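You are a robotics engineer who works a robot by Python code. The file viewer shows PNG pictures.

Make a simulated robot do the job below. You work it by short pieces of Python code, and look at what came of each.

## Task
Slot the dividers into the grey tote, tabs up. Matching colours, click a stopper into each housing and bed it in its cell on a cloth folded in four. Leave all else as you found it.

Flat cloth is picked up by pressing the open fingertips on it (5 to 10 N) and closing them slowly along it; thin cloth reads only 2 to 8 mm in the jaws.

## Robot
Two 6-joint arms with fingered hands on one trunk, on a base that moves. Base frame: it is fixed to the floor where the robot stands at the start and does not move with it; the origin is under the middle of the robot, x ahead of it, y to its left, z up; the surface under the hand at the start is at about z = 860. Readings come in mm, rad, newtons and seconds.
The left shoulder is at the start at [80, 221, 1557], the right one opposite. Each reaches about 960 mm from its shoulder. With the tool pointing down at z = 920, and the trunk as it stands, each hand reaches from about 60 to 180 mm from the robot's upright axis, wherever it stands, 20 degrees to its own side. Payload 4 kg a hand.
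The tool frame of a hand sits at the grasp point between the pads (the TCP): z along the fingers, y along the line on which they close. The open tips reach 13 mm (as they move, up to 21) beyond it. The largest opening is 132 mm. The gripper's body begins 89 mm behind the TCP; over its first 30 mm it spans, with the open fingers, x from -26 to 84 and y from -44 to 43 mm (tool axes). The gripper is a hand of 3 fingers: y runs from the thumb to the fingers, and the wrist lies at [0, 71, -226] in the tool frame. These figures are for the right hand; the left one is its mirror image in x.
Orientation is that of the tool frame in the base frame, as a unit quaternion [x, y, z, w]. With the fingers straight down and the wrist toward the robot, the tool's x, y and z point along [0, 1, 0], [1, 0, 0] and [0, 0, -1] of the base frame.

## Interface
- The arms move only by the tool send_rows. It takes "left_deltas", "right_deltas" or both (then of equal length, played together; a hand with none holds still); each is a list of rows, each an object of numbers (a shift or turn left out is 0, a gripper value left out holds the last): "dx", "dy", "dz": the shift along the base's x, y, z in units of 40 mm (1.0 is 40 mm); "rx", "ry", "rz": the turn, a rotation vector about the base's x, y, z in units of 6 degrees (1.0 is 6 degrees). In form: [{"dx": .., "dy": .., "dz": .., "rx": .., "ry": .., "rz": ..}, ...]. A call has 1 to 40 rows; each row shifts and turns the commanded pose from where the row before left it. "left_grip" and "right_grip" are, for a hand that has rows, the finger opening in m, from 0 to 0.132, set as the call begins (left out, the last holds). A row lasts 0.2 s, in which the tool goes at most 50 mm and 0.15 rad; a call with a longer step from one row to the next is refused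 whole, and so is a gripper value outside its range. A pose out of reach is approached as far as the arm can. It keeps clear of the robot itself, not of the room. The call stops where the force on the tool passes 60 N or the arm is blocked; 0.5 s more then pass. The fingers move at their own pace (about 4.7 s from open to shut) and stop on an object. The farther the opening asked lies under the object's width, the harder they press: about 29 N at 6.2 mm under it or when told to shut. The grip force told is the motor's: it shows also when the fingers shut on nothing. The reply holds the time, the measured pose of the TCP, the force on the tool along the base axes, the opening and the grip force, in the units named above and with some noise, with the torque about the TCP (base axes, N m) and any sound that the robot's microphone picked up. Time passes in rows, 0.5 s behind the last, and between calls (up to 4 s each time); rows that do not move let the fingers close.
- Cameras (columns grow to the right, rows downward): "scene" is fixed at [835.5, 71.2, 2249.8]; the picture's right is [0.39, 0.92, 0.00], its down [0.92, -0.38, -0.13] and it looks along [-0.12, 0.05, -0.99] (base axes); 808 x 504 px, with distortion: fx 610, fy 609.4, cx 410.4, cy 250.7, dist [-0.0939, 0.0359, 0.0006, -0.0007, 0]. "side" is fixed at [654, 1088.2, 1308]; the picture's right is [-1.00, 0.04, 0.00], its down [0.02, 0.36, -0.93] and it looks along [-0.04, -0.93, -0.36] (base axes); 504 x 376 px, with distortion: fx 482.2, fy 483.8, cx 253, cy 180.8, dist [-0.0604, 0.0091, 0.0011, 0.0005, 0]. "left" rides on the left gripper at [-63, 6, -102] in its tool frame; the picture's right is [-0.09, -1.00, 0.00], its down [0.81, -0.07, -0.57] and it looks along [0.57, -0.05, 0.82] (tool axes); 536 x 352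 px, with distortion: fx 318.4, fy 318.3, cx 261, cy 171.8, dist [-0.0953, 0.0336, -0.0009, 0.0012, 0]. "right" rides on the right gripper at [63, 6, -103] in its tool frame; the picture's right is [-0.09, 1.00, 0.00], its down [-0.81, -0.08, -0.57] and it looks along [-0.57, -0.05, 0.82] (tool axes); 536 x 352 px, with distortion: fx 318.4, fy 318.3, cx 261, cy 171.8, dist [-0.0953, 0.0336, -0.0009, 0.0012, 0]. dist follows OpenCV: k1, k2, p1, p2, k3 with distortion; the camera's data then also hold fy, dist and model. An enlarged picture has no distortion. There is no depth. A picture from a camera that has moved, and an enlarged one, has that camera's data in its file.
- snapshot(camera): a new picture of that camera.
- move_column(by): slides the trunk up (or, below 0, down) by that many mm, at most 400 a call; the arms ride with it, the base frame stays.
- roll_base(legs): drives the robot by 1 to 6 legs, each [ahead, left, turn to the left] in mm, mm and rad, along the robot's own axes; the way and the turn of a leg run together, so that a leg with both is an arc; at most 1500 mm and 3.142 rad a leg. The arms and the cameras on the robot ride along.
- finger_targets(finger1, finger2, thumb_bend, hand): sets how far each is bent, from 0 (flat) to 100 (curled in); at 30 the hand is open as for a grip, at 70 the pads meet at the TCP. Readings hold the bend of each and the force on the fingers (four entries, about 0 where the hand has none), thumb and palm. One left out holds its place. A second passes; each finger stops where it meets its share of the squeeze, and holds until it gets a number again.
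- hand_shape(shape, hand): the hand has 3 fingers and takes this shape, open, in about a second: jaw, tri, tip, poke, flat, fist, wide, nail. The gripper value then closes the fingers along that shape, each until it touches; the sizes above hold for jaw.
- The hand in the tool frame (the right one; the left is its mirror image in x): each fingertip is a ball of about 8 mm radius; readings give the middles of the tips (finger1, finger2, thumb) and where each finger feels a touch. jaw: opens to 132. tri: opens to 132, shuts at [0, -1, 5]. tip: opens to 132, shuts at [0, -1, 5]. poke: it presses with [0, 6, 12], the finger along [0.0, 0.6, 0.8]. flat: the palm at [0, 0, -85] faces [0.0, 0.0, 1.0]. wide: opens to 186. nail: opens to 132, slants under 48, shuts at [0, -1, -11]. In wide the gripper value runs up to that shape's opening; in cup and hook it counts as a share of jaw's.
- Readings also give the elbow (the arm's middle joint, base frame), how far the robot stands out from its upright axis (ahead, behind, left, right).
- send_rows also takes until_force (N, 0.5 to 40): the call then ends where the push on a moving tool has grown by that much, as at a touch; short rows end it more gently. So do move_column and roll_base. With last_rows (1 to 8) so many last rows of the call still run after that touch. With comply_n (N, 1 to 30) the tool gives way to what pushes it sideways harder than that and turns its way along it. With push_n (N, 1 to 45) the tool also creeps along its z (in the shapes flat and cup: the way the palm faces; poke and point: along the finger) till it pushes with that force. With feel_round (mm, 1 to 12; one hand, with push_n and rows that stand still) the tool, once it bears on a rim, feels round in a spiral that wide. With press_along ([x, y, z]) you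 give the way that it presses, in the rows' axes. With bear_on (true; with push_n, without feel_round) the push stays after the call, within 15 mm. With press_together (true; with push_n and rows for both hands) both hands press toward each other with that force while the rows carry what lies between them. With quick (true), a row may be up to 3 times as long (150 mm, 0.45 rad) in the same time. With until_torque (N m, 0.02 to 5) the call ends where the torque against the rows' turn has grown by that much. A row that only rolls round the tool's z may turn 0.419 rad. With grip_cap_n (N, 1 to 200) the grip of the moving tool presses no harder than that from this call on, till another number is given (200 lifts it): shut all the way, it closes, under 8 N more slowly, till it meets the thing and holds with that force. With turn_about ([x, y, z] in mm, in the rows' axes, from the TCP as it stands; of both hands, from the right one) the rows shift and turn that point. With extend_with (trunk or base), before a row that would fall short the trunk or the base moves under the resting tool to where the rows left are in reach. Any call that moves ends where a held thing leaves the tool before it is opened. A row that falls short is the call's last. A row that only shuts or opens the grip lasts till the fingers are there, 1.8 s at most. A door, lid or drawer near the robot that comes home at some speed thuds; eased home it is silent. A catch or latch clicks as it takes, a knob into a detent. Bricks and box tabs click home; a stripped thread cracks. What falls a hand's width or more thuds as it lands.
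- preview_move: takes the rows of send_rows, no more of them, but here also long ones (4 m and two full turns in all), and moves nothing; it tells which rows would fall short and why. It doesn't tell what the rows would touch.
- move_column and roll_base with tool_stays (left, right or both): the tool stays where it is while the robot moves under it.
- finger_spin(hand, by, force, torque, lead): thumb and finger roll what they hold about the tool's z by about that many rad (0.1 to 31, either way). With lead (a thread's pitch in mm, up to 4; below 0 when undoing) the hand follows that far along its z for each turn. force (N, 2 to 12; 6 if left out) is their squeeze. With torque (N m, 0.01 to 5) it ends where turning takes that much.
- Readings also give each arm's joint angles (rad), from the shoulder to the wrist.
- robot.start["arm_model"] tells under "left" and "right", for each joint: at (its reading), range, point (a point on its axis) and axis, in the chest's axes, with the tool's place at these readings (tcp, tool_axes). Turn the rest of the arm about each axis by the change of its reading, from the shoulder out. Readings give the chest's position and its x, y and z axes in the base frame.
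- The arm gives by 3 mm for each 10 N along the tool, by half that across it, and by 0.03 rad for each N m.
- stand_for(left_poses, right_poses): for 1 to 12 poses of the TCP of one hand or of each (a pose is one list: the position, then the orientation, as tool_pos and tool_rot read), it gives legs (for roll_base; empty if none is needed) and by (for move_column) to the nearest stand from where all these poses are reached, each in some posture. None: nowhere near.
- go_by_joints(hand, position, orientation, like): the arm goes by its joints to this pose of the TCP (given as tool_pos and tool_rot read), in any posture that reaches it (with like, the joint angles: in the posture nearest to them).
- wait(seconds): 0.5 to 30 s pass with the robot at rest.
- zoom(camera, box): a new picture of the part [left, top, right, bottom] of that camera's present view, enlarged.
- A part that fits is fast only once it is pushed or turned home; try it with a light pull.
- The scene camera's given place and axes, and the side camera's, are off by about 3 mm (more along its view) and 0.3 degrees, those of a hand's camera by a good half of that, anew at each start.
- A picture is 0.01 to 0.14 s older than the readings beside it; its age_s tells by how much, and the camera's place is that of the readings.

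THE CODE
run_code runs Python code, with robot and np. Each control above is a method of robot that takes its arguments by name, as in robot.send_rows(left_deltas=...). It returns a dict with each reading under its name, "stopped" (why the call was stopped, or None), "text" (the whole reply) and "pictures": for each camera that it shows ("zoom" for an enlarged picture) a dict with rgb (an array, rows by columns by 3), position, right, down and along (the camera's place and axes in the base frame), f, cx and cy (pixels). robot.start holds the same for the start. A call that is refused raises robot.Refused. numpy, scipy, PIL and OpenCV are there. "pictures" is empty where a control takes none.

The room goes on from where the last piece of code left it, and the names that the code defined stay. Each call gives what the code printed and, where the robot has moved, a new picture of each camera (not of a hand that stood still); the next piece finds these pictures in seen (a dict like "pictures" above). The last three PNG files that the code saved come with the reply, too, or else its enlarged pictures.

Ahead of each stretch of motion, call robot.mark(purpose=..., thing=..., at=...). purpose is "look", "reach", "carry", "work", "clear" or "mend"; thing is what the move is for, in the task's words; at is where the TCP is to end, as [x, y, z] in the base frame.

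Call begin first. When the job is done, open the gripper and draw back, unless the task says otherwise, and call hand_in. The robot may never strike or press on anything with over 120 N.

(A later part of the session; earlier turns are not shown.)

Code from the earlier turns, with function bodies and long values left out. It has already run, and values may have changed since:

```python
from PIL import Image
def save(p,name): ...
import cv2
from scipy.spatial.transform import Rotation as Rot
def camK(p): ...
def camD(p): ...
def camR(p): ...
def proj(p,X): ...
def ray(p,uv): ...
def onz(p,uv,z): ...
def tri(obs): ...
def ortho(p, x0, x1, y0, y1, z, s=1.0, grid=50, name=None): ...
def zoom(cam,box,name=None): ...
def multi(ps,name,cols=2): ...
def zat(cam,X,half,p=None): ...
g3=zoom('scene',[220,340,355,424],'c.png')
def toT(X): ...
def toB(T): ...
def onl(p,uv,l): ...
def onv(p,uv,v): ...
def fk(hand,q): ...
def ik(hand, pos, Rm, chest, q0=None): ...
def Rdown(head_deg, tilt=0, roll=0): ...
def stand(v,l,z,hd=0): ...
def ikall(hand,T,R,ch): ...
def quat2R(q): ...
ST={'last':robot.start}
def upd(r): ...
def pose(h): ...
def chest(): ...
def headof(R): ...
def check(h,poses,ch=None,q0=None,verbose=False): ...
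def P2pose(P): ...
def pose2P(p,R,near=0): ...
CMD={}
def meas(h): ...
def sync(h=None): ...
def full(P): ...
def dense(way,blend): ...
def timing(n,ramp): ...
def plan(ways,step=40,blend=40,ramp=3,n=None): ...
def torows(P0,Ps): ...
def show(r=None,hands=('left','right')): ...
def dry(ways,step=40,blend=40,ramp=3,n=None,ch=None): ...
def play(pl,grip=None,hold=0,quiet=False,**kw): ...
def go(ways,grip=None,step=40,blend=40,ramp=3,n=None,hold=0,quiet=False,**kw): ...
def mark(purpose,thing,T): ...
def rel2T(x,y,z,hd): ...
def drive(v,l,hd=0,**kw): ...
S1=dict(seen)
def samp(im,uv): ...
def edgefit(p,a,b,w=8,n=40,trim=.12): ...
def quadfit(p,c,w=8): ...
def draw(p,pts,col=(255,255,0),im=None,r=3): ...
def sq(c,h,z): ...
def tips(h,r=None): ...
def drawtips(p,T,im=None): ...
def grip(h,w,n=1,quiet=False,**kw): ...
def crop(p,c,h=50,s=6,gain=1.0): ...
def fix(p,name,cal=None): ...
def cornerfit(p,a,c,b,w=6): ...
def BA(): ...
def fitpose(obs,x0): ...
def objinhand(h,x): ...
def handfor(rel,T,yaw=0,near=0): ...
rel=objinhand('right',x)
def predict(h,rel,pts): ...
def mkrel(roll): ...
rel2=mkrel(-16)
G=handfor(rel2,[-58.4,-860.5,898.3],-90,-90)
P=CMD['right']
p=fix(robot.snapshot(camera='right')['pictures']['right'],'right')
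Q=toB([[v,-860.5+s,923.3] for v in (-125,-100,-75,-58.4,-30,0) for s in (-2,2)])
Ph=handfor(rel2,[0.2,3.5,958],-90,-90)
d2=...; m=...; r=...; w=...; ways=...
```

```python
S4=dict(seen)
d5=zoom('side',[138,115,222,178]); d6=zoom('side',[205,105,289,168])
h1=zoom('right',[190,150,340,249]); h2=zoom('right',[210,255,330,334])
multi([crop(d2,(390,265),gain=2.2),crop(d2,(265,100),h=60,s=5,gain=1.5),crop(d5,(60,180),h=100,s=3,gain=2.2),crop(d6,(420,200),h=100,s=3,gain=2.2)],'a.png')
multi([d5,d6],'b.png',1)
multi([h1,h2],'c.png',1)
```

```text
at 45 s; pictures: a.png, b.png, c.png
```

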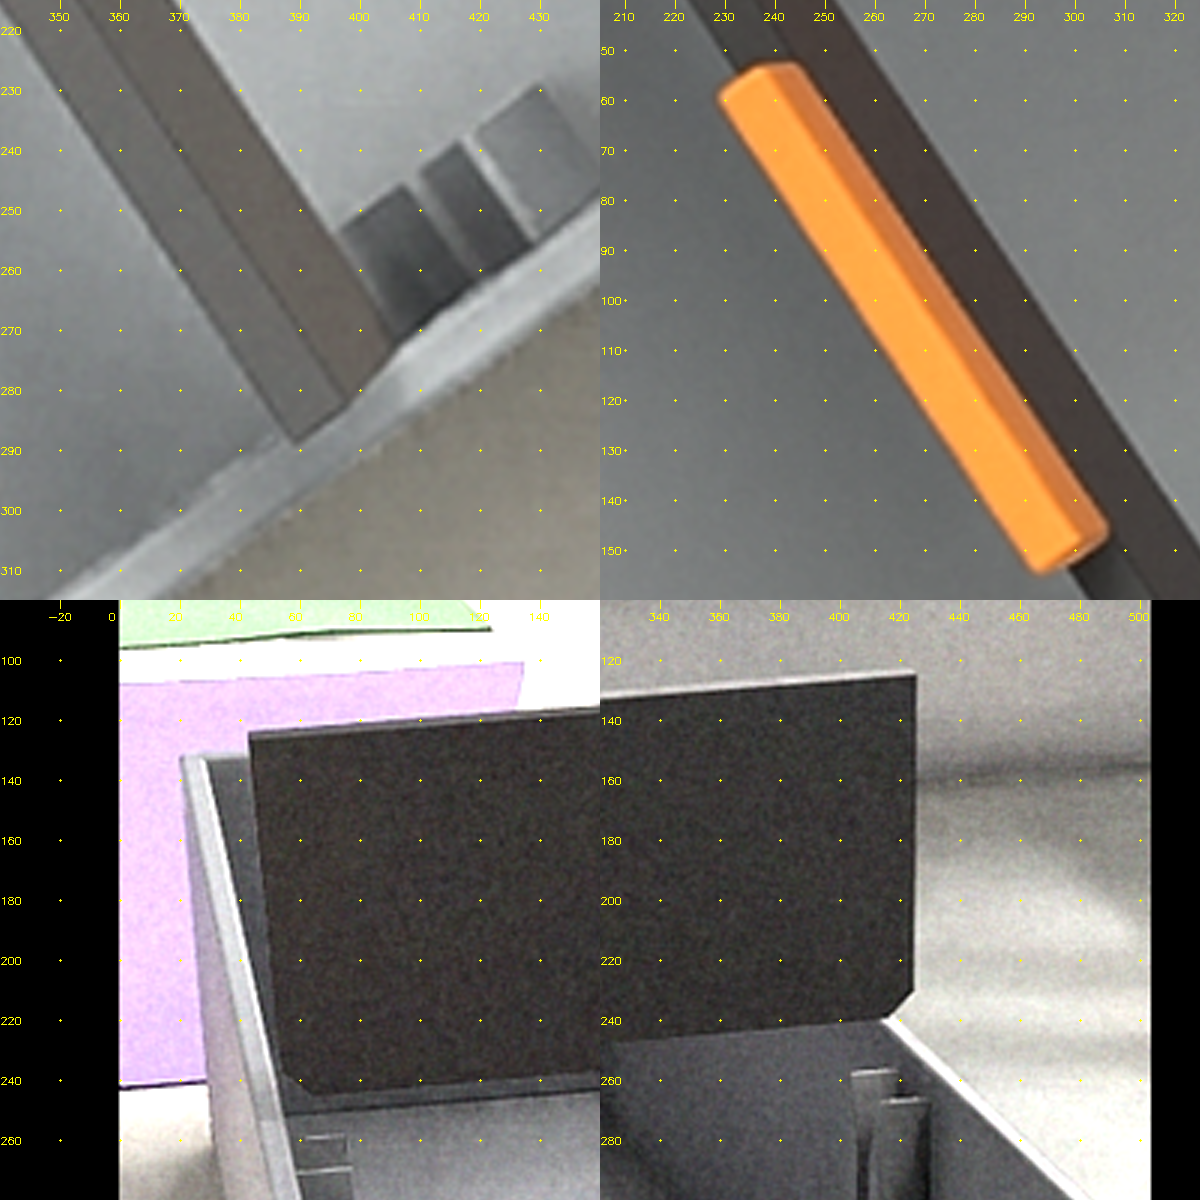

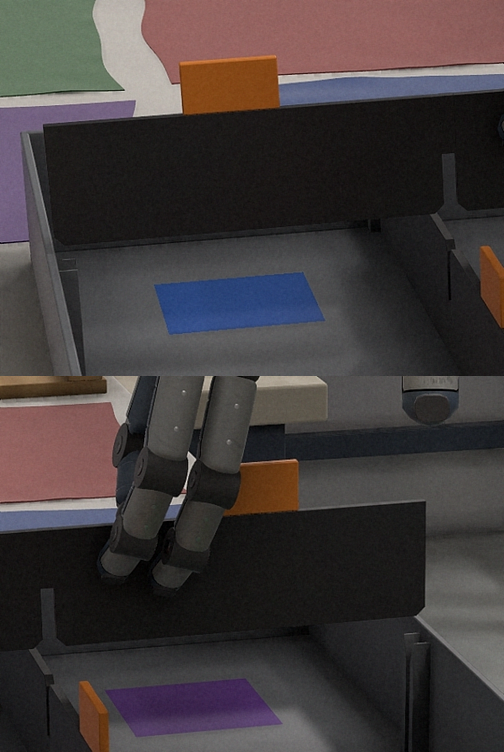

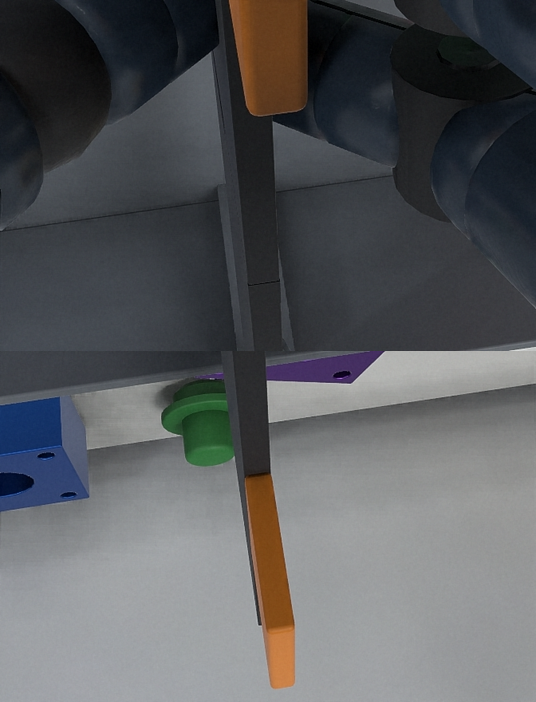

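```python
H2=166.2
obs=[('scene',d2,(2,H2,25),(389.5,289.3)),('scene',d2,(-2,H2,25),(398,282.5)),('scene',d2,(-2,H2,-21),(406,273)),('scene',d2,(0,110,47),(297.5,151.5)),('scene',d2,(0,70,47),(234,56)),
('side',d5,(-2,H2,25),(43.5,124.5)),('side',d5,(-2,H2-4,-25),(64,245)),('side',d6,(-2,-H2,25),(425.5,125)),('side',d6,(-2,-H2,-21),(424.5,230)),('side',d6,(-2,-H2+4,-25),(415,239.5)),
('right',h1,(0,-70,47),(281,112)),('right',h2,(0,70,47),(282,277)),('right',h2,(0,70,25),(258,124)),('right',h2,(0,110,47),(284,336))]
x=fitpose(obs,np.array([0,3,958,0,0,-np.pi/2]))
print(Rot.from_rotvec(x[3:]).as_euler('xyz',degrees=True))
rel3=objinhand('right',x); print(rel3[0],rel2[0])
print(meas('right'),CMD['right'])
for z in (952,889.5):
    P=handfor(rel3,[0.2,3.5,z],-90,-90); print(P,*ik('right',*P2pose(P),chest(),ST['last']['right_joint angles']))
print('far guide',toT(onz(fix(d2,'scene'),[(396,253),(430,228.5)],919)))
print('long div slot',onv(fix(d5,'side'),[(450,255),(450,298)],0))
```

```text
fit [  2.12   5.18 957.63] [ -0.34   0.69 -91.76] res [-0.32 -0.27  0.05 -0.2   0.75 -0.42 -0.01  0.59 -0.25  0.08  0.08  0.37  0.24 -1.82 -0.58  0.73 -0.45 -0.6  -0.15 -0.61  0.89 -0.2  -0.16 -0.1   0.21 -1.07
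 -0.5  -0.33]
[ -0.65   0.22 -91.77]
[-34.9   -2.75  22.25] [-32.66  -2.64  20.43]
[-37.85   5.93 968.7  -88.66  -5.6  -17.32] [-37.05   4.36 968.12 -88.81  -5.77 -17.12]
[-39.9    3.06 962.61 -86.84  -5.35 -17.97] [-0.95  0.21  0.    1.42 -0.61 -1.94 -0.67] 5.094469341605564e-12
[-39.9    3.06 900.11 -86.84  -5.35 -17.97] [-0.95  0.24  0.    1.21 -0.58 -1.78 -0.56] 3.4456601609981524e-13
far guide [[160.03   0.96 919.  ]
 [160.17  16.14 919.  ]]
long div slot [[ -0.    -7.46 906.9 ]
 [  0.   -10.6  885.95]]
at 45 s; pictures: none, as the robot has not moved
```

```python
off=meas('right')-CMD['right']
Pt=handfor(rel3,[0.2,3.5,952.5],-90,-90)-off
r=go({'right':[Pt]},step=6,ramp=2,hold=1)
d2=zat('scene',toB([166,3.5,950]),68,seen['scene']); d5=zoom('side',[138,115,222,178]); d6=zoom('side',[205,105,289,168])
pts=[(2,H2,25),(-2,H2,25),(-2,H2,-21),(0,110,47),(0,70,47),(-2,-H2,25),(-2,-H2,-21)]
W=predict('right',rel3,pts); print(toT(W))
def wp(p,n,W):
    a=dict(p);a['rgb']=draw(p,proj(fix(p,n),W),r=1); return a
multi([crop(wp(d2,'scene',W),(390,265),gain=2.2),crop(wp(d2,'scene',W),(265,100),h=60,s=5,gain=1.5),crop(wp(d5,'side',W),(60,180),h=100,s=3,gain=2.2),crop(wp(d6,'side',W),(420,200),h=100,s=3,gain=2.2)],'a.png')
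```

```text
t 45.4 stopped None chestT [-454.16 -106.75 1556.8 ] hd 1.06
  right [-40.     2.02 962.5  -87.01  -5.52 -17.88] F [-0.28  0.99  0.3 ] Tq [-0.12  0.02 -0.05] w 2.3 g 29.3 q [-0.95  0.2   0.    1.45 -0.61 -1.94 -0.67]
  > right joints allow a turn about the tool's z of: [0.175, -2.269]
[[ 166.32   -0.16  976.56]
 [ 166.33    3.84  976.57]
 [ 166.25    3.97  930.57]
 [ 110.16    1.94  998.65]
 [  70.16    2.05  998.71]
 [-166.07    4.78  977.1 ]
 [-166.14    4.91  931.1 ]]
at 45 s; pictures: scene, right, side, a.png
```

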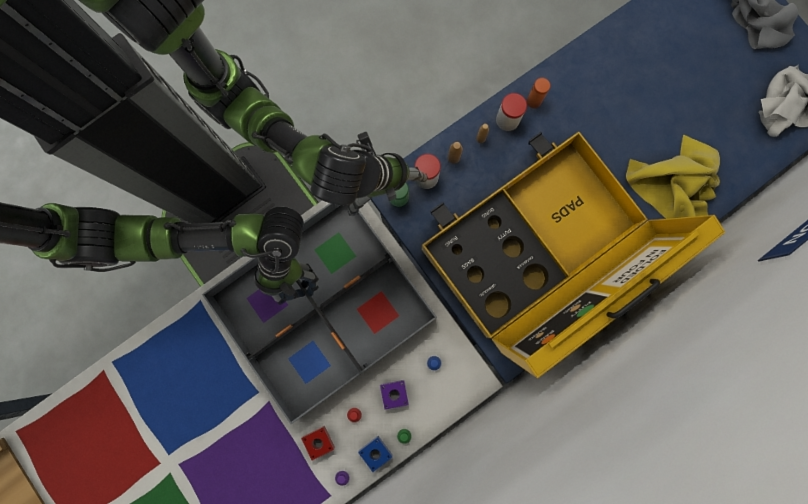

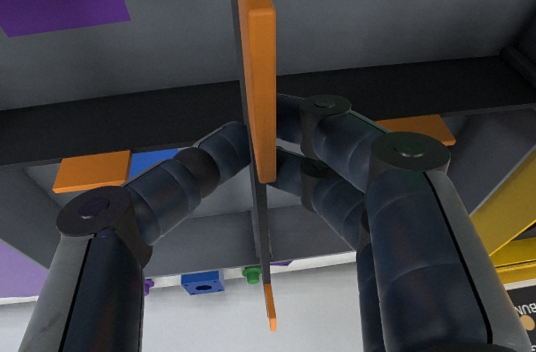

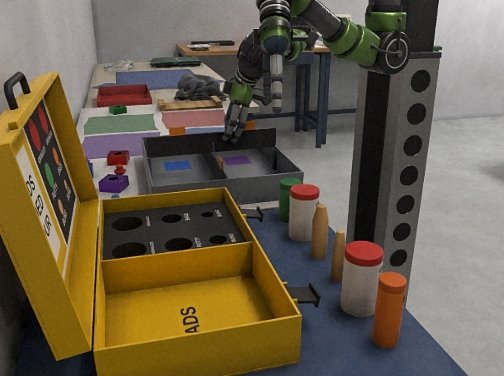

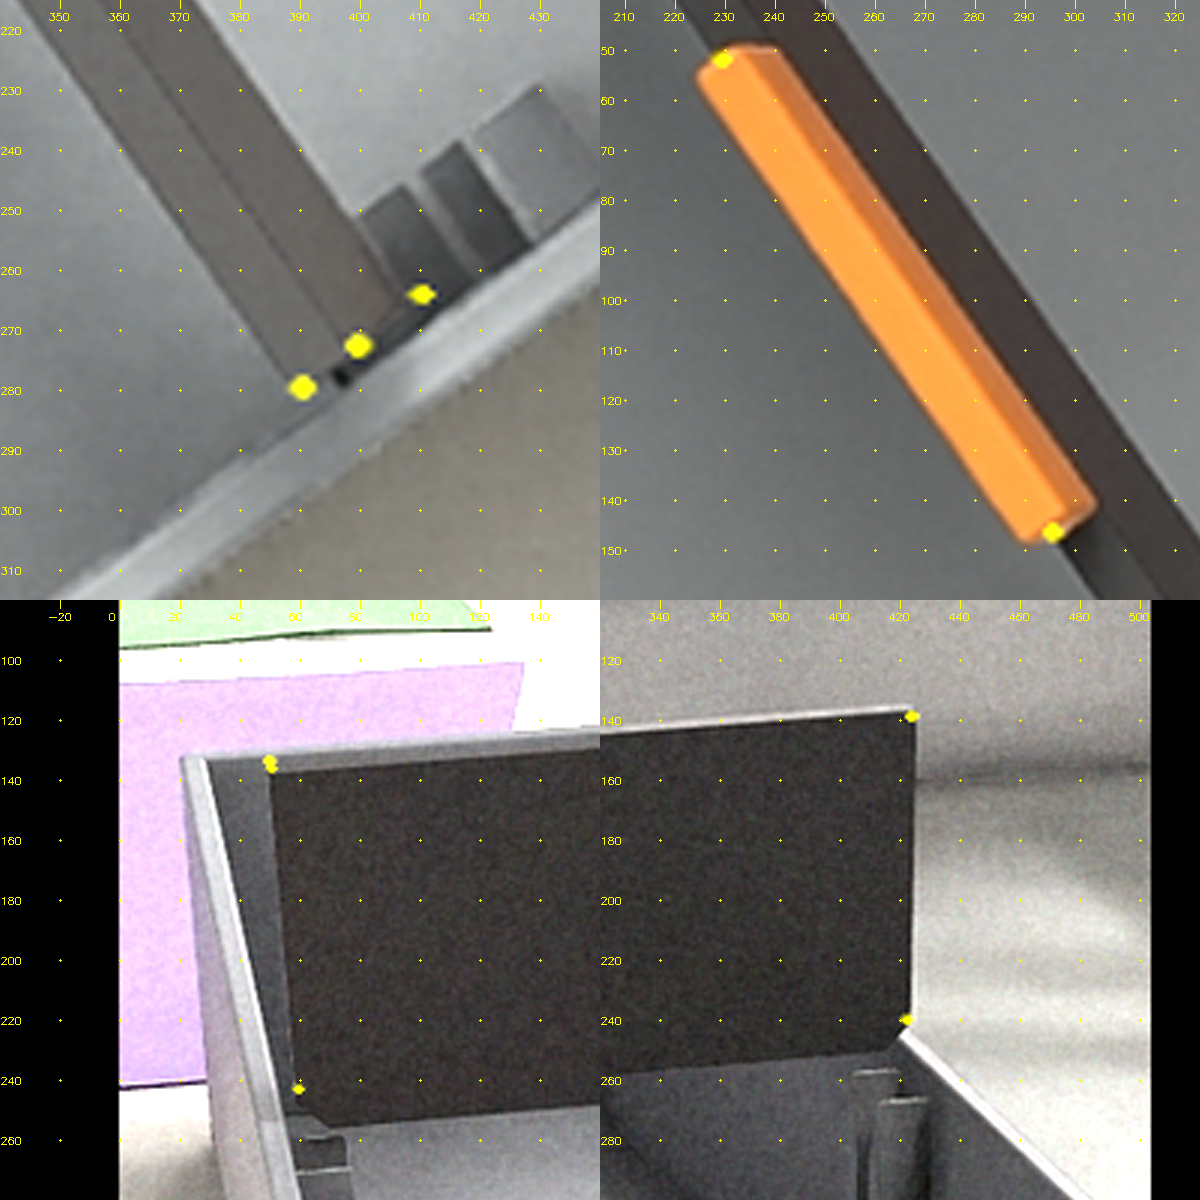

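```python
P=CMD['right'].copy(); P1=P+[.4,1.1,-2,.15,0,0]; P2=P1.copy(); P2[2]=896
r=go({'right':[P1,P2]},step=5,ramp=1,blend=0,until_force=8)
print(toT(predict('right',rel3,[(0,-H2,-25),(0,H2,-25)])))
d4=zoom('side',[150,125,290,215]); save(d4,'b.png')
```

```text
t 49.2 stopped stopped in row 15 (right hand): the force on the tool changed by as much as was asked; the commanded pose now lies on the row's line, as far along as the tool got chestT [-453.78 -106.02 1556.7 ] hd 1.06
  right [-40.13   4.11 901.1  -87.01  -5.52 -17.88] F [0.21 2.21 2.1 ] Tq [-0.06  0.05  0.  ] w 2.3 g 29.0 q [-0.95  0.23  0.    1.23 -0.58 -1.78 -0.56]
  > right joints allow a turn about the tool's z of: [3.665, -2.269]
  > stopped in row 15 (right hand): the force on the tool changed by as much as was asked; the commanded pose now lies on the row's line, as far along as the tool got
[[-166.28    5.    865.69]
 [ 166.12    4.06  865.16]]
at 49 s; pictures: scene, right, side, b.png
```

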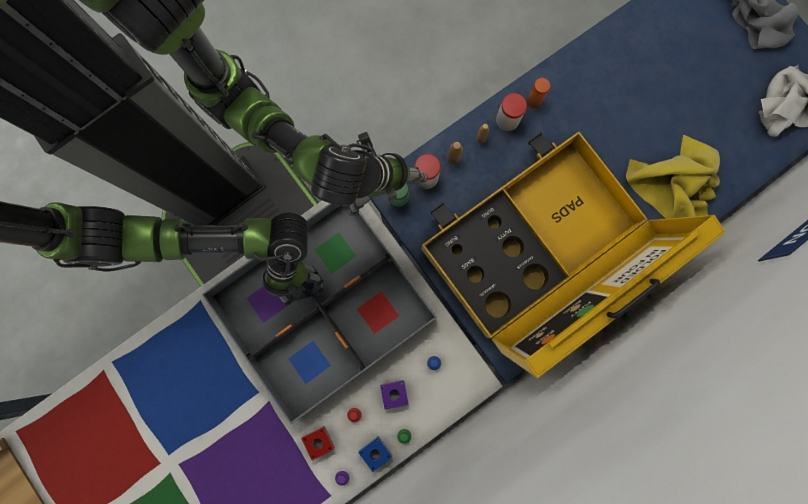

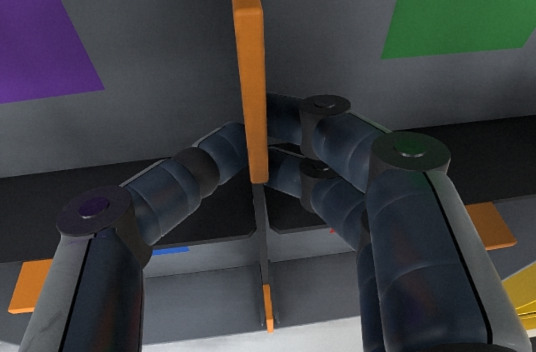

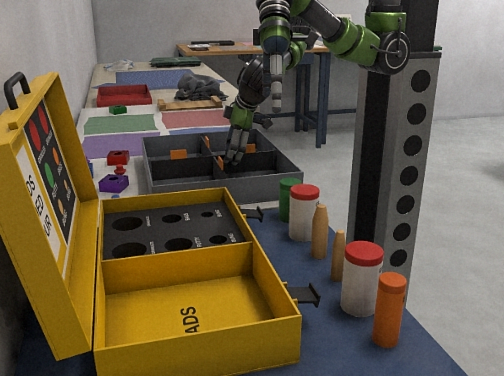

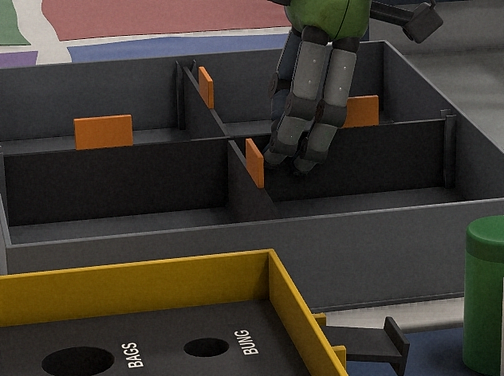

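```python
def orthoT(p,v0,v1,l0,l1,z,s=2.0,grid=50,name=None,gain=1.0):
    H=int((v1-v0)*s);W=int((l1-l0)*s)
    L,V=np.meshgrid(l1-(np.arange(W)+.5)/s,v1-(np.arange(H)+.5)/s)
    P=toB(np.c_[V.ravel(),L.ravel(),np.full(V.size,z)])
    uv=proj(p,P).astype(np.float32); c=(P-np.array(p['position']))@camR(p).T
    uv[(c[:,2]<=0)|(np.hypot(c[:,0],c[:,1])/np.maximum(c[:,2],1e-6)>1.3)]=-10
    im=cv2.remap(np.asarray(p['rgb']).astype(np.uint8),uv[:,0].reshape(H,W),uv[:,1].reshape(H,W),cv2.INTER_CUBIC)
    im=np.clip(im*gain,0,255).astype(np.uint8)
    if grid:
        ov=im.copy(); vs=np.arange(np.ceil(v0/grid)*grid,v1,grid); ls=np.arange(np.ceil(l0/grid)*grid,l1,grid)
        for x in vs: cv2.line(ov,(0,int((v1-x)*s)),(W,int((v1-x)*s)),(255,255,0),1)
        for y in ls: cv2.line(ov,(int((l1-y)*s),0),(int((l1-y)*s),H),(255,255,0),1)
        im=cv2.addWeighted(ov,.25,im,.75,0)
        for x in vs: cv2.putText(im,str(int(x)),(2,int((v1-x)*s)-2),cv2.FONT_HERSHEY_SIMPLEX,.4,(255,255,0),1)
        for y in ls: cv2.putText(im,str(int(y)),(int((l1-y)*s)+1,11),cv2.FONT_HERSHEY_SIMPLEX,.4,(255,255,0),1)
    if name: Image.fromarray(im).save(name)
    return im
def zbox(cam,Ts,pad=6,minw=None):
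    p=robot.snapshot(camera=cam)['pictures'][cam]; uv=proj(fix(p,cam),toB(Ts)); H,W=p['rgb'].shape[:2]
    lo=uv.min(0)-pad; hi=uv.max(0)+pad; c=(lo+hi)/2
    w=min(max(hi[0]-lo[0],(hi[1]-lo[1])*W/H,minw or W/6),W); h=w*H/W
    c=np.clip(c,[w/2,h/2],[W-w/2,H-h/2])
    return fix(zoom(cam,[round(c[0]-w/2),round(c[1]-h/2),round(c[0]+w/2),round(c[1]+h/2)]),cam)
def top(v0,v1,l0,l1,z=862,s=2.0,name=None,cam='scene',gain=1.3,grid=50):
    p=zbox(cam,[[v,l,z] for v in (v0,v1) for l in (l0,l1)])
    return orthoT(p,v0,v1,l0,l1,z,s,grid,name,gain)
top(-220,400,-800,-170,s=1.6,name='a.png')
orthoT(fix(S1['right'],'right'),-100,400,-950,-450,862,1.6,50,'b.png')
orthoT(fix(zbox('side',[[v,l,862] for v in (50,380) for l in (-780,-200)]),'side',{'side':np.zeros(6)}),50,400,-800,-170,862,1.4,50,'c.png')
print('table z',[toT(tri([(fix(a,'scene'),u),(fix(b,'side'),w)])[0]) for a,u,b,w in [(g3,(297,363),zoom('side',[138,115,222,178]),(0,0))][:0]])
```

```text
table z []
at 49 s; pictures: a.png, b.png, c.png
```

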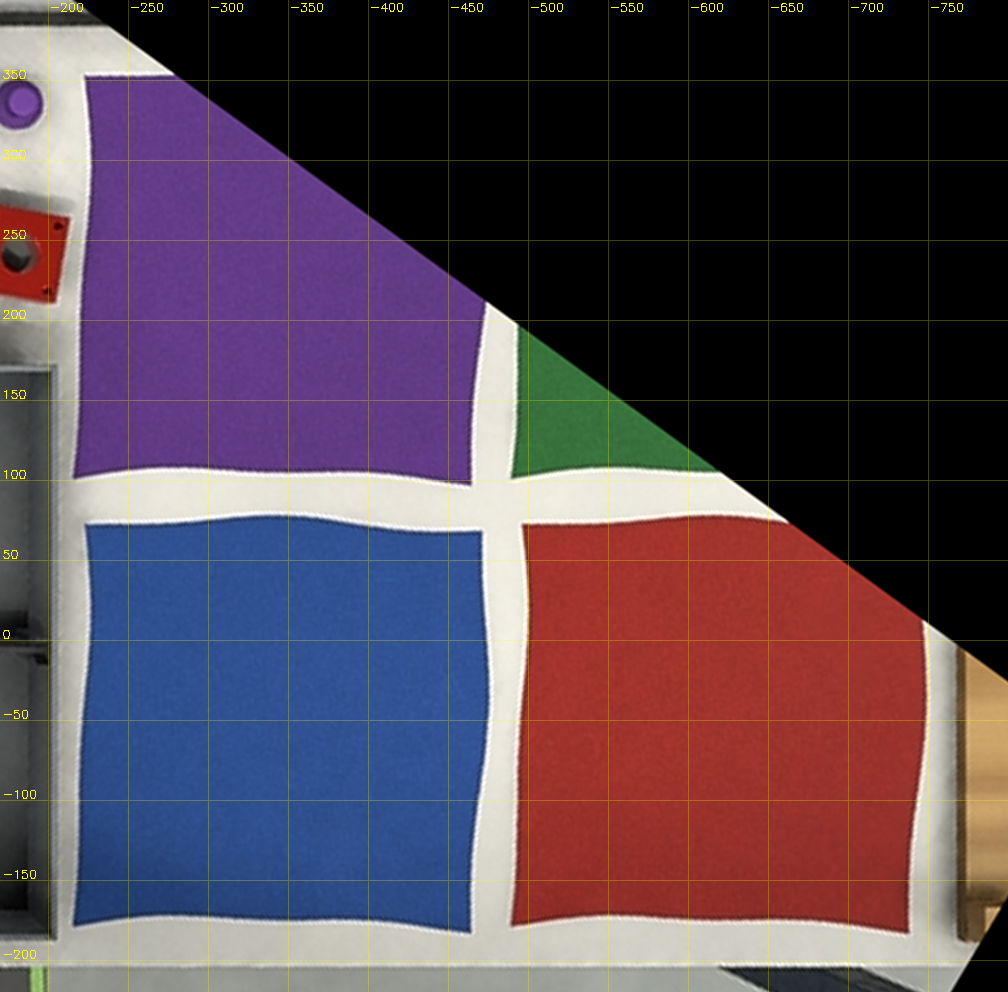

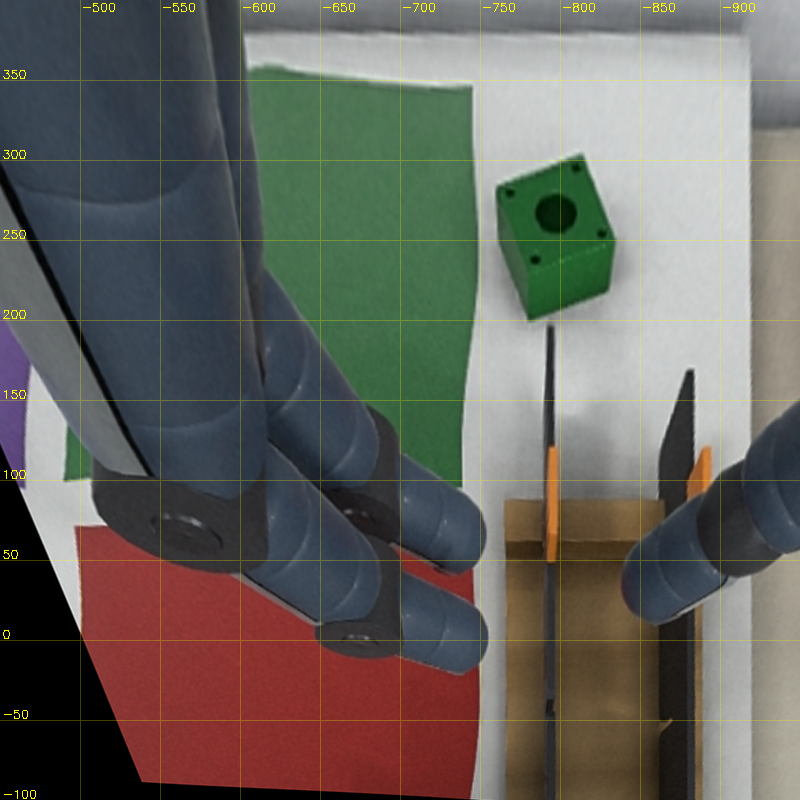

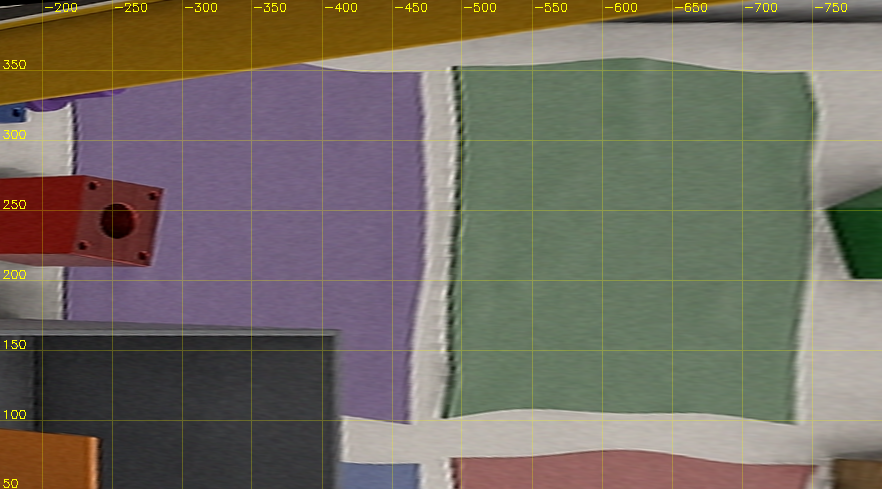

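```python
QL=[-.3,.3,0,1.5,-.2,-1.1,-2.7]; QR=[-.3,.3,0,1.5,-.2,-1.1,-2.7]
print(ST['last']['left_joint angles'])
def test(h,Ps,ch,q0=QL):
    q=q0
    for P in Ps:
        q,e=ik(h,*P2pose(full(P)),ch,q); print('  ',h,np.array(P),q,round(e,1))
for z in (1557,1480):
    ch=stand(-454,-345,z); print(z)
    for h,l in (('left',-255),('right',-435)):
        test(h,[[-52,l,875,0,1],[0,l,1010,0,10],[-125,l,880,0,25],[227,l,875,0,1]],ch)
    test('left',[[-60,-345,875,90],[-60,-345,960,90],[-60,-340,1010,80],[84,-20,1080,90],[84,-150,890,90,25],[84,-30,890,90,-25]],ch,[.5,.3,0,1.5,-.6,-1.5,-1.0])
```

```text
[0.216, -0.14, 0.0, 2.295, -0.618, -1.747, -2.295]
1557
   left [ -52 -255  875    0    1] [-0.48 -0.24  0.    1.67 -0.42 -0.82 -2.47] 0.0
   left [   0 -255 1010    0   10] [-0.45 -0.22  0.    2.   -0.4  -1.01 -2.62] 0.0
   left [-125 -255  880    0   25] [-0.95 -0.5   0.    1.71 -1.29 -0.87 -1.46] 0.0
   left [ 227 -255  875    0    1] [-0.24  0.63  0.    0.5  -0.36 -0.46 -2.64] 0.0
   right [ -52 -435  875    0    1] [-0.48 -0.23  0.    1.66 -0.43 -0.83 -2.46] 0.0
   right [   0 -435 1010    0   10] [-0.46 -0.21  0.    2.   -0.41 -1.01 -2.61] 0.0
   right [-125 -435  880    0   25] [-0.96 -0.5   0.    1.71 -1.29 -0.88 -1.46] 0.0
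   right [ 227 -435  875    0    1] [-0.24  0.64  0.    0.49 -0.37 -0.46 -2.62] 0.0
   left [ -60 -345  875   90] [-0.74  0.17  0.    1.24 -0.52 -1.88 -0.87] 0.0
   left [ -60 -345  960   90] [-0.73  0.09  0.    1.56 -0.57 -2.01 -1.03] 19.2
   left [ -60 -340 1010   80] [-0.73  0.05  0.    1.76 -0.66 -2.01 -1.28] 23.8
   left [  84  -20 1080   90] [ 0.07  0.26  0.    1.71 -0.72 -1.83 -1.89] 0.0
   left [  84 -150  890   90   25] [-0.38  0.46  0.    0.69 -1.01 -1.7  -1.03] 0.0
   left [ 84 -30 890  90 -25] [ 0.27  0.3   0.    1.13 -0.26 -1.36 -1.79] 0.0
1480
   left [ -52 -255  875    0    1] [-0.48 -0.26  0.    1.92 -0.36 -1.03 -2.58] 0.0
   left [   0 -255 1010    0   10] [-0.45 -0.17  0.    2.19 -0.36 -1.22 -2.71] 0.0
   left [-125 -255  880    0   25] [-0.95 -0.58  0.    1.99 -1.14 -0.94 -1.7 ] 0.0
   left [ 227 -255  875    0    1] [-0.24  0.49  0.    0.99 -0.22 -0.79 -2.8 ] 0.0
   right [ -52 -435  875    0    1] [-0.48 -0.26  0.    1.91 -0.36 -1.03 -2.57] 0.0
   right [   0 -435 1010    0   10] [-0.46 -0.17  0.    2.19 -0.37 -1.23 -2.71] 0.0
   right [-125 -435  880    0   25] [-0.96 -0.57  0.    1.99 -1.14 -0.95 -1.7 ] 0.0
   right [ 227 -435  875    0    1] [-0.24  0.49  0.    0.99 -0.22 -0.79 -2.8 ] 0.0
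   left [ -60 -345  875   90] [-0.73  0.1   0.    1.53 -0.56 -2.01 -1.01] 15.2
   left [ -60 -345  960   90] [-0.71  0.01  0.    1.84 -0.61 -2.01 -1.17] 54.5
   left [ -60 -340 1010   80] [-0.72  0.01  0.    1.99 -0.71 -2.01 -1.43] 56.2
   left [  84  -20 1080   90] [ 0.08  0.34  0.    1.84 -0.77 -1.98 -2.04] 0.0
   left [  84 -150  890   90   25] [-0.38  0.34  0.    1.11 -1.07 -1.86 -1.3 ] 0.0
   left [ 84 -30 890  90 -25] [ 0.27  0.26  0.    1.4  -0.25 -1.6  -1.85] 0.0
at 49 s; pictures: none, as the robot has not moved
```

```python
def merge(pls,starts):
    n=max(len(p)+starts.get(h,0) for h,p in pls.items()); out={}
    for h,p in pls.items():
        s=starts.get(h,0); out[h]=np.r_[np.repeat(CMD[h][None],s,0),p,np.repeat(p[-1:],n-s-len(p),0)]
    return out
def prev(pl):
    ok=True
    for h,Ps in pl.items():
        w,m,q=check(h,[P2pose(P) for P in Ps]); print(h,'rows',len(Ps),'ik err %.1f margin %.2f'%(w,m),q)
    t=robot.preview_move(**{h+'_deltas':torows(CMD[h],Ps[:40]) for h,Ps in pl.items()})['text']
    print('\n'.join(l for l in t.split('\n') if 'fingertips at' not in l))
    return 'every row is in reach' in t
sync('left')
P=CMD['right']
pr=plan({'right':[P+[0,0,66,0,0,0],[-52,-196,975,1,1,0]]},42,25)['right']
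pl_=plan({'left':[[-52,-16,975,1,1,0]]},42)['left']
pl=merge({'right':pr,'left':pl_},{'left':6})
if prev(pl):
    mark('clear','short divider',P+[0,0,66,0,0,0])
    r=grip('right',26,quiet=True)
    mark('reach','blue cloth',[-52,-435,876])
    r=play(pl,grip={'left':46})
    if not r['stopped']: r=drive(-456,-345,0)
```

```text
right rows 20 ik err 0.0 margin 0.08 [-0.46 -0.27  0.    1.99 -0.34 -1.09 -2.62]
left rows 20 ik err 0.0 margin 0.26 [-0.5  -0.25  0.    1.97 -0.36 -1.1  -2.58]
every row is in reach
t 55.8 stopped None chestT [-454.79 -108.14 1556.8 ] hd 1.06
  right [ -51.1  -196.93  974.4     0.97    0.84   -0.22] F [0.07 0.29 0.5 ] Tq [-0.01  0.01 -0.03] w 26.5 g 0.1 q [-0.46 -0.28  0.    2.   -0.34 -1.09 -2.62]
  left [-52.55 -18.55 976.2    1.29   1.29   0.16] F [-0.03  0.73 -0.7 ] Tq [-0.11 -0.    0.  ] w 45.6 g 0.0 q [-0.51 -0.26  0.    1.99 -0.37 -1.1  -2.57]
  > left joints allow a turn about the tool's z of: [0.175, -1.396]
  > right joints allow a turn about the tool's z of: [1.396, -0.175]
t 58.5 stopped None chestT [-456.7  -345.73 1556.8 ] hd -0.38
  left [ -52.15 -266.85  976.1    -0.17    1.29    0.15] F [ 0.53  0.08 -0.4 ] Tq [-0.02  0.09  0.02] w 45.6 g 0.0 q [-0.51 -0.26  0.    1.99 -0.37 -1.1  -2.57]
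  right [ -55.75 -444.87  974.5    -0.59    0.82   -0.07] F [ 0.36  0.22 -0.1 ] Tq [-0.01 -0.01 -0.02] w 26.5 g 0.0 q [-0.46 -0.28  0.    2.   -0.34 -1.09 -2.62]
at 59 s; pictures: scene, right, left, side
```

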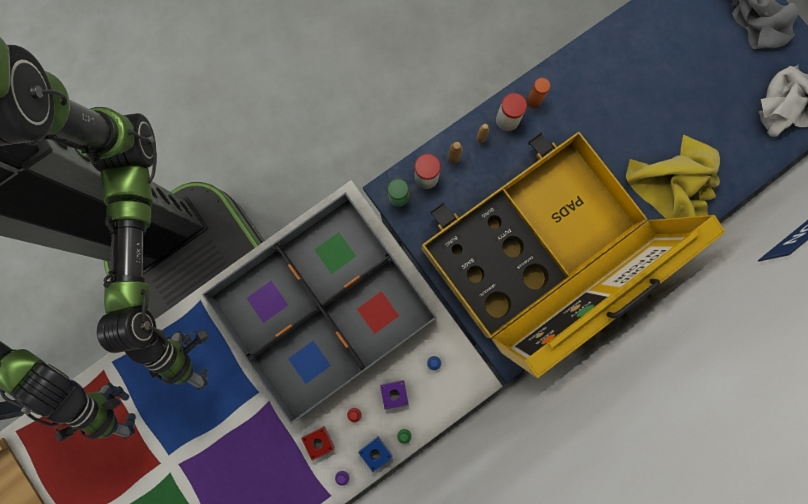

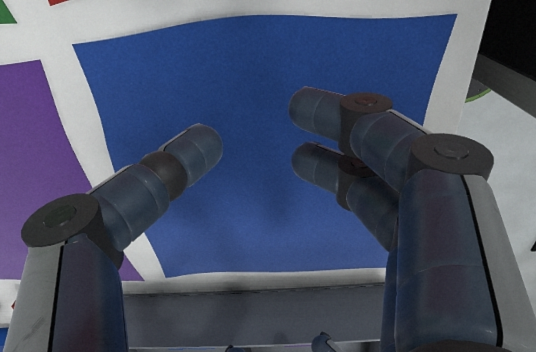

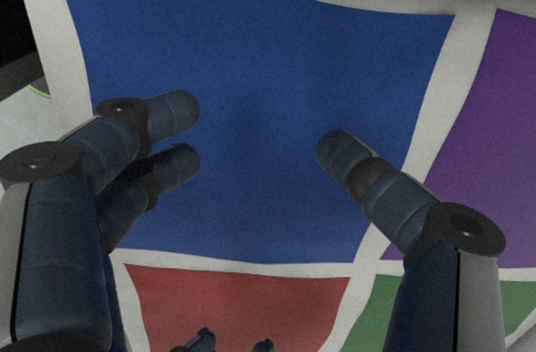

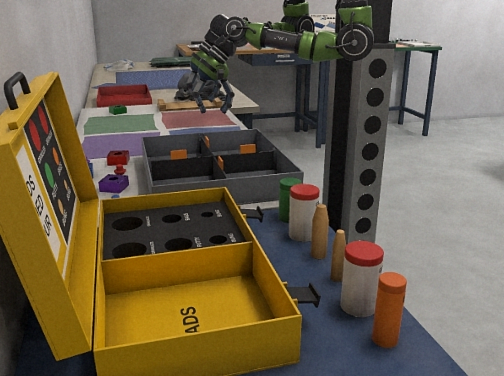

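```python
S5=dict(seen)
mark('reach','blue cloth',[-52,-435,875])
r=go({'left':[[-52,-256,915,0,1,0],[-52,-256,880,0,1,0]],'right':[[-52,-434,915,0,1,0],[-52,-434,880,0,1,0]]},grip={'right':46,'left':46},step=25,blend=25)
def still(hands,n,grips=None,quiet=False,**kw):
    args={h+'_deltas':[dict(dx=0.)]*n for h in hands}
    if grips is not None:
        for h in hands: args[h+'_grip']=grips/1000
    r=upd(robot.send_rows(**args,**kw))
    if r['stopped'] or 'push_n' in kw:
        for h in hands: CMD[h][2]=meas(h)[2]
    if not quiet:
        show(r,hands)
        for h in hands: print('  ',h,'tips',r[h+'_fingertips'],'ff',r[h+'_finger forces'])
    return r
r=still(['left','right'],4,push_n=7)
```

```text
t 60.2 stopped None chestT [-456.54 -346.79 1556.8 ] hd -0.39
  left [ -52.12 -256.69  880.4    -0.26    1.04    0.2 ] F [-0.34 -0.13 -0.7 ] Tq [-0.01 -0.07  0.03] w 45.6 g 0.1 q [-0.47 -0.25  0.    1.7  -0.42 -0.83 -2.48]
  right [ -51.7  -434.21  880.5    -0.02    0.68   -0.25] F [-0.1   0.02  0.8 ] Tq [ 0.01 -0.02  0.01] w 45.6 g 0.1 q [-0.49 -0.23  0.    1.68 -0.42 -0.85 -2.48]
  > left joints allow a turn about the tool's z of: [0.175, -1.92]
  > right joints allow a turn about the tool's z of: [1.92, -0.175]
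t 61.4 stopped None chestT [-458.77 -347.09 1557.1 ] hd -0.39
  left [ -52.82 -257.04  874.9    -0.17    0.97    0.11] F [-1.52 -0.77  9.4 ] Tq [0.14 0.19 0.05] w 46.0 g 0.1 q [-0.47 -0.24  0.    1.67 -0.42 -0.82 -2.48]
  right [ -52.67 -434.39  875.1    -0.02    0.59   -0.18] F [-0.53 -0.49  8.7 ] Tq [-0.02  0.28  0.03] w 46.0 g 0.1 q [-0.49 -0.23  0.    1.66 -0.42 -0.83 -2.47]
  > left joints allow a turn about the tool's z of: [0.175, -2.094]
  > right joints allow a turn about the tool's z of: [2.094, -0.175]
   left tips [[-12.4, 30.6, 5.0], [11.7, 31.2, 5.4], [0.4, -32.1, 4.4]] ff [0.1, 0.0, 0.0, 0.0, 0.0, 0.0]
   right tips [[11.9, 30.1, 4.7], [-12.2, 30.0, 4.5], [0.3, -32.3, 4.9]] ff [0.0, 0.1, 0.0, 0.0, 0.1, 0.0]
at 61 s; pictures: scene, right, left, side
```

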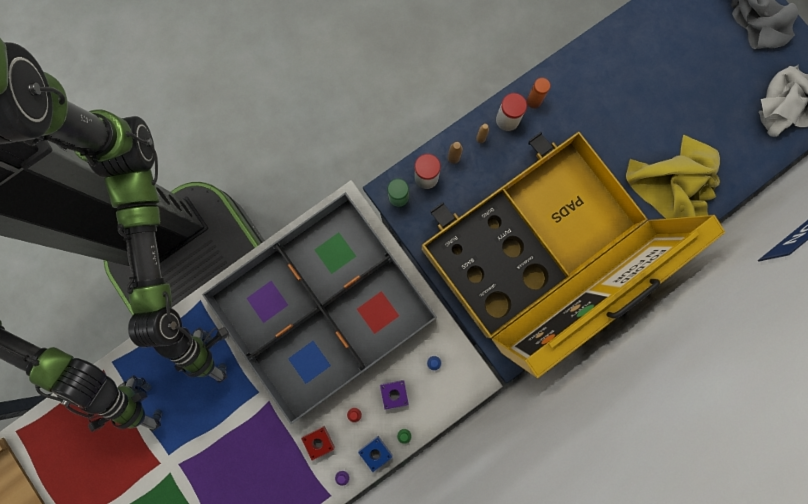

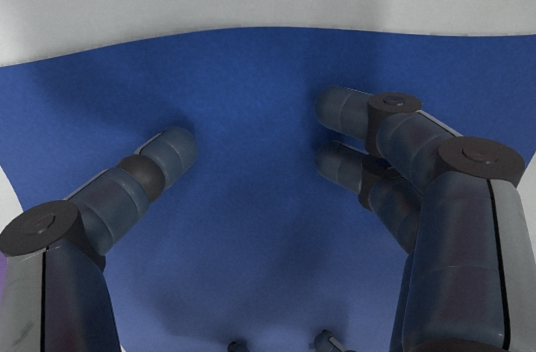

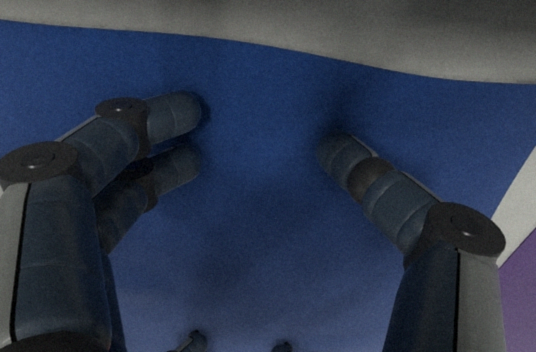

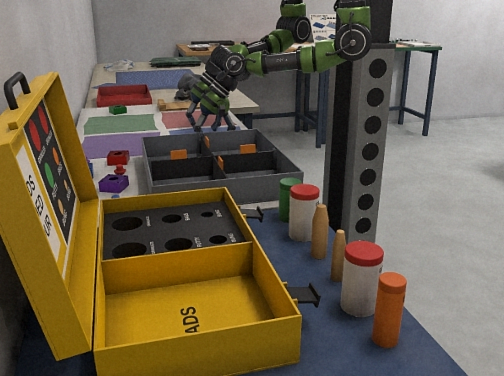

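```python
mark('work','blue cloth',[-52,-434,875])
r=still(['left','right'],10,grips=0,push_n=7,grip_cap_n=15)
save(zbox('scene',[[v,l,862] for v in (-180,80) for l in (-480,-210)]),'a.png')
```

```text
t 66.4 stopped None chestT [-458.16 -346.72 1556.8 ] hd -0.39
  left [ -51.94 -257.24  874.5    -0.17    1.27    0.31] F [-1.67 -1.87  6.1 ] Tq [ 0.12 -0.19  0.03] w 0.0 g 15.0 q [-0.47 -0.24  0.    1.67 -0.42 -0.81 -2.47]
  right [ -52.06 -434.43  874.2    -0.02    0.84   -0.23] F [-0.48  1.45  6.6 ] Tq [-0.03  0.09  0.  ] w 0.0 g 15.3 q [-0.49 -0.23  0.    1.66 -0.42 -0.83 -2.47]
  > left joints allow a turn about the tool's z of: [0.175, -2.094]
  > right joints allow a turn about the tool's z of: [2.094, -0.175]
   left tips [[-12.1, 5.3, 4.3], [11.7, 4.8, 4.6], [0.5, -7.1, 3.0]] ff [0.1, 0.0, 0.0, 0.0, 0.1, 0.0]
   right tips [[12.6, 4.8, 4.7], [-12.0, 0.0, 4.1], [-0.2, -5.3, 2.1]] ff [0.0, 0.1, 0.0, 0.0, 0.1, 0.1]
at 66 s; pictures: scene, right, left, side, a.png
```

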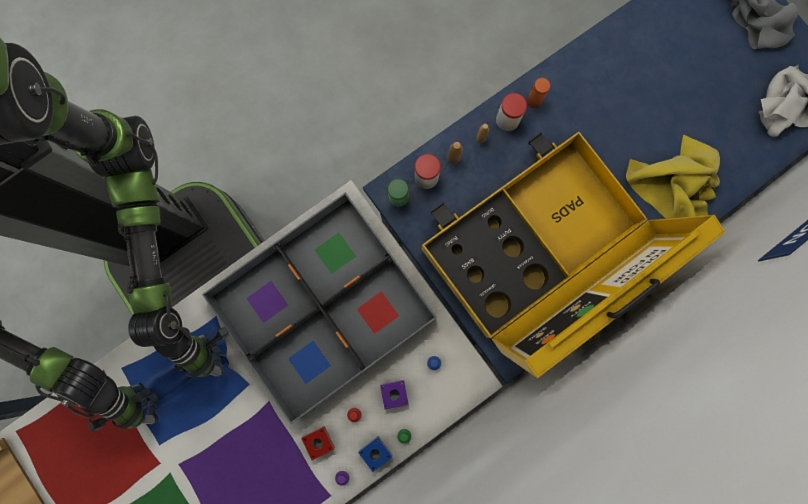

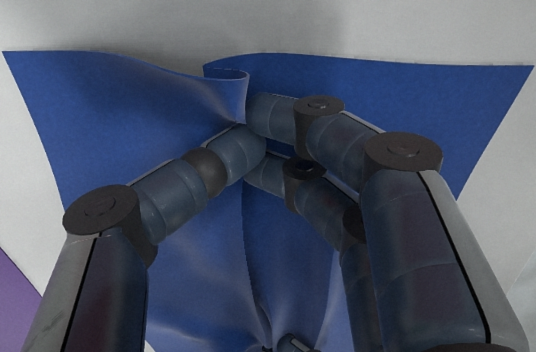

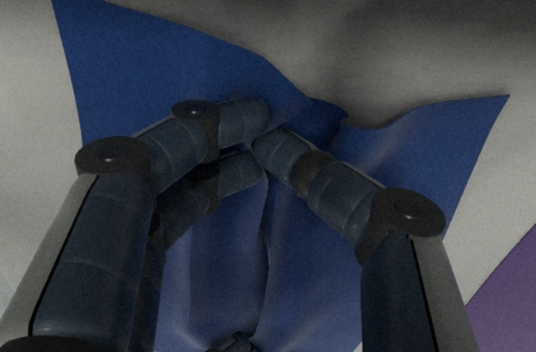

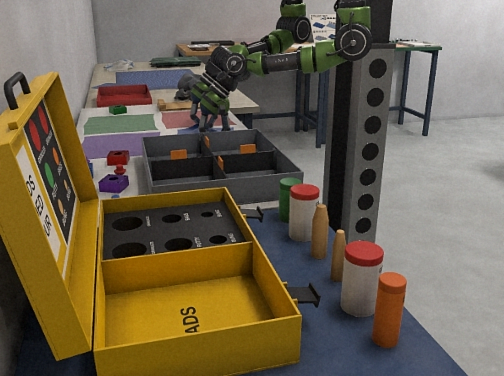

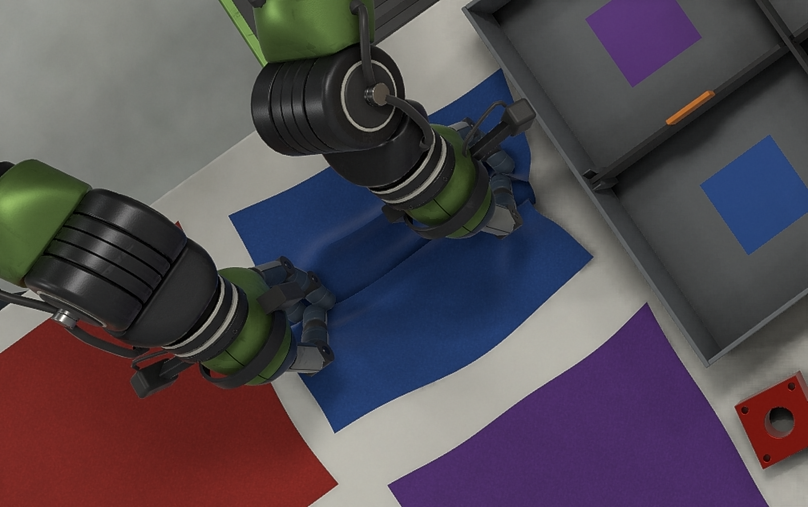

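```python
r=go({'left':[[-52,-256,925,0,1,0]],'right':[[-52,-434,925,0,1,0]]},step=12,ramp=2)
save(zbox('scene',[[v,l,862] for v in (-180,80) for l in (-480,-210)]),'a.png')
zoom('side',[160,85,260,160],'b.png');
```

```text
t 68.2 stopped None chestT [-456.54 -346.79 1556.8 ] hd -0.39
  left [ -52.39 -256.52  922.6    -0.17    1.13    0.13] F [-0.44 -0.1  -0.5 ] Tq [ 0.02 -0.07 -0.01] w 0.0 g 15.1 q [-0.47 -0.27  0.    1.84 -0.38 -0.94 -2.54]
  right [ -51.45 -434.47  922.2    -0.02    0.68   -0.25] F [ 1.1  -0.57 -0.1 ] Tq [0.04 0.07 0.01] w 0.0 g 15.0 q [-0.49 -0.25  0.    1.82 -0.38 -0.96 -2.54]
  > left joints allow a turn about the tool's z of: [0.175, -1.745]
  > right joints allow a turn about the tool's z of: [1.745, -0.175]
at 70 s; pictures: scene, right, left, side, a.png, b.png
```

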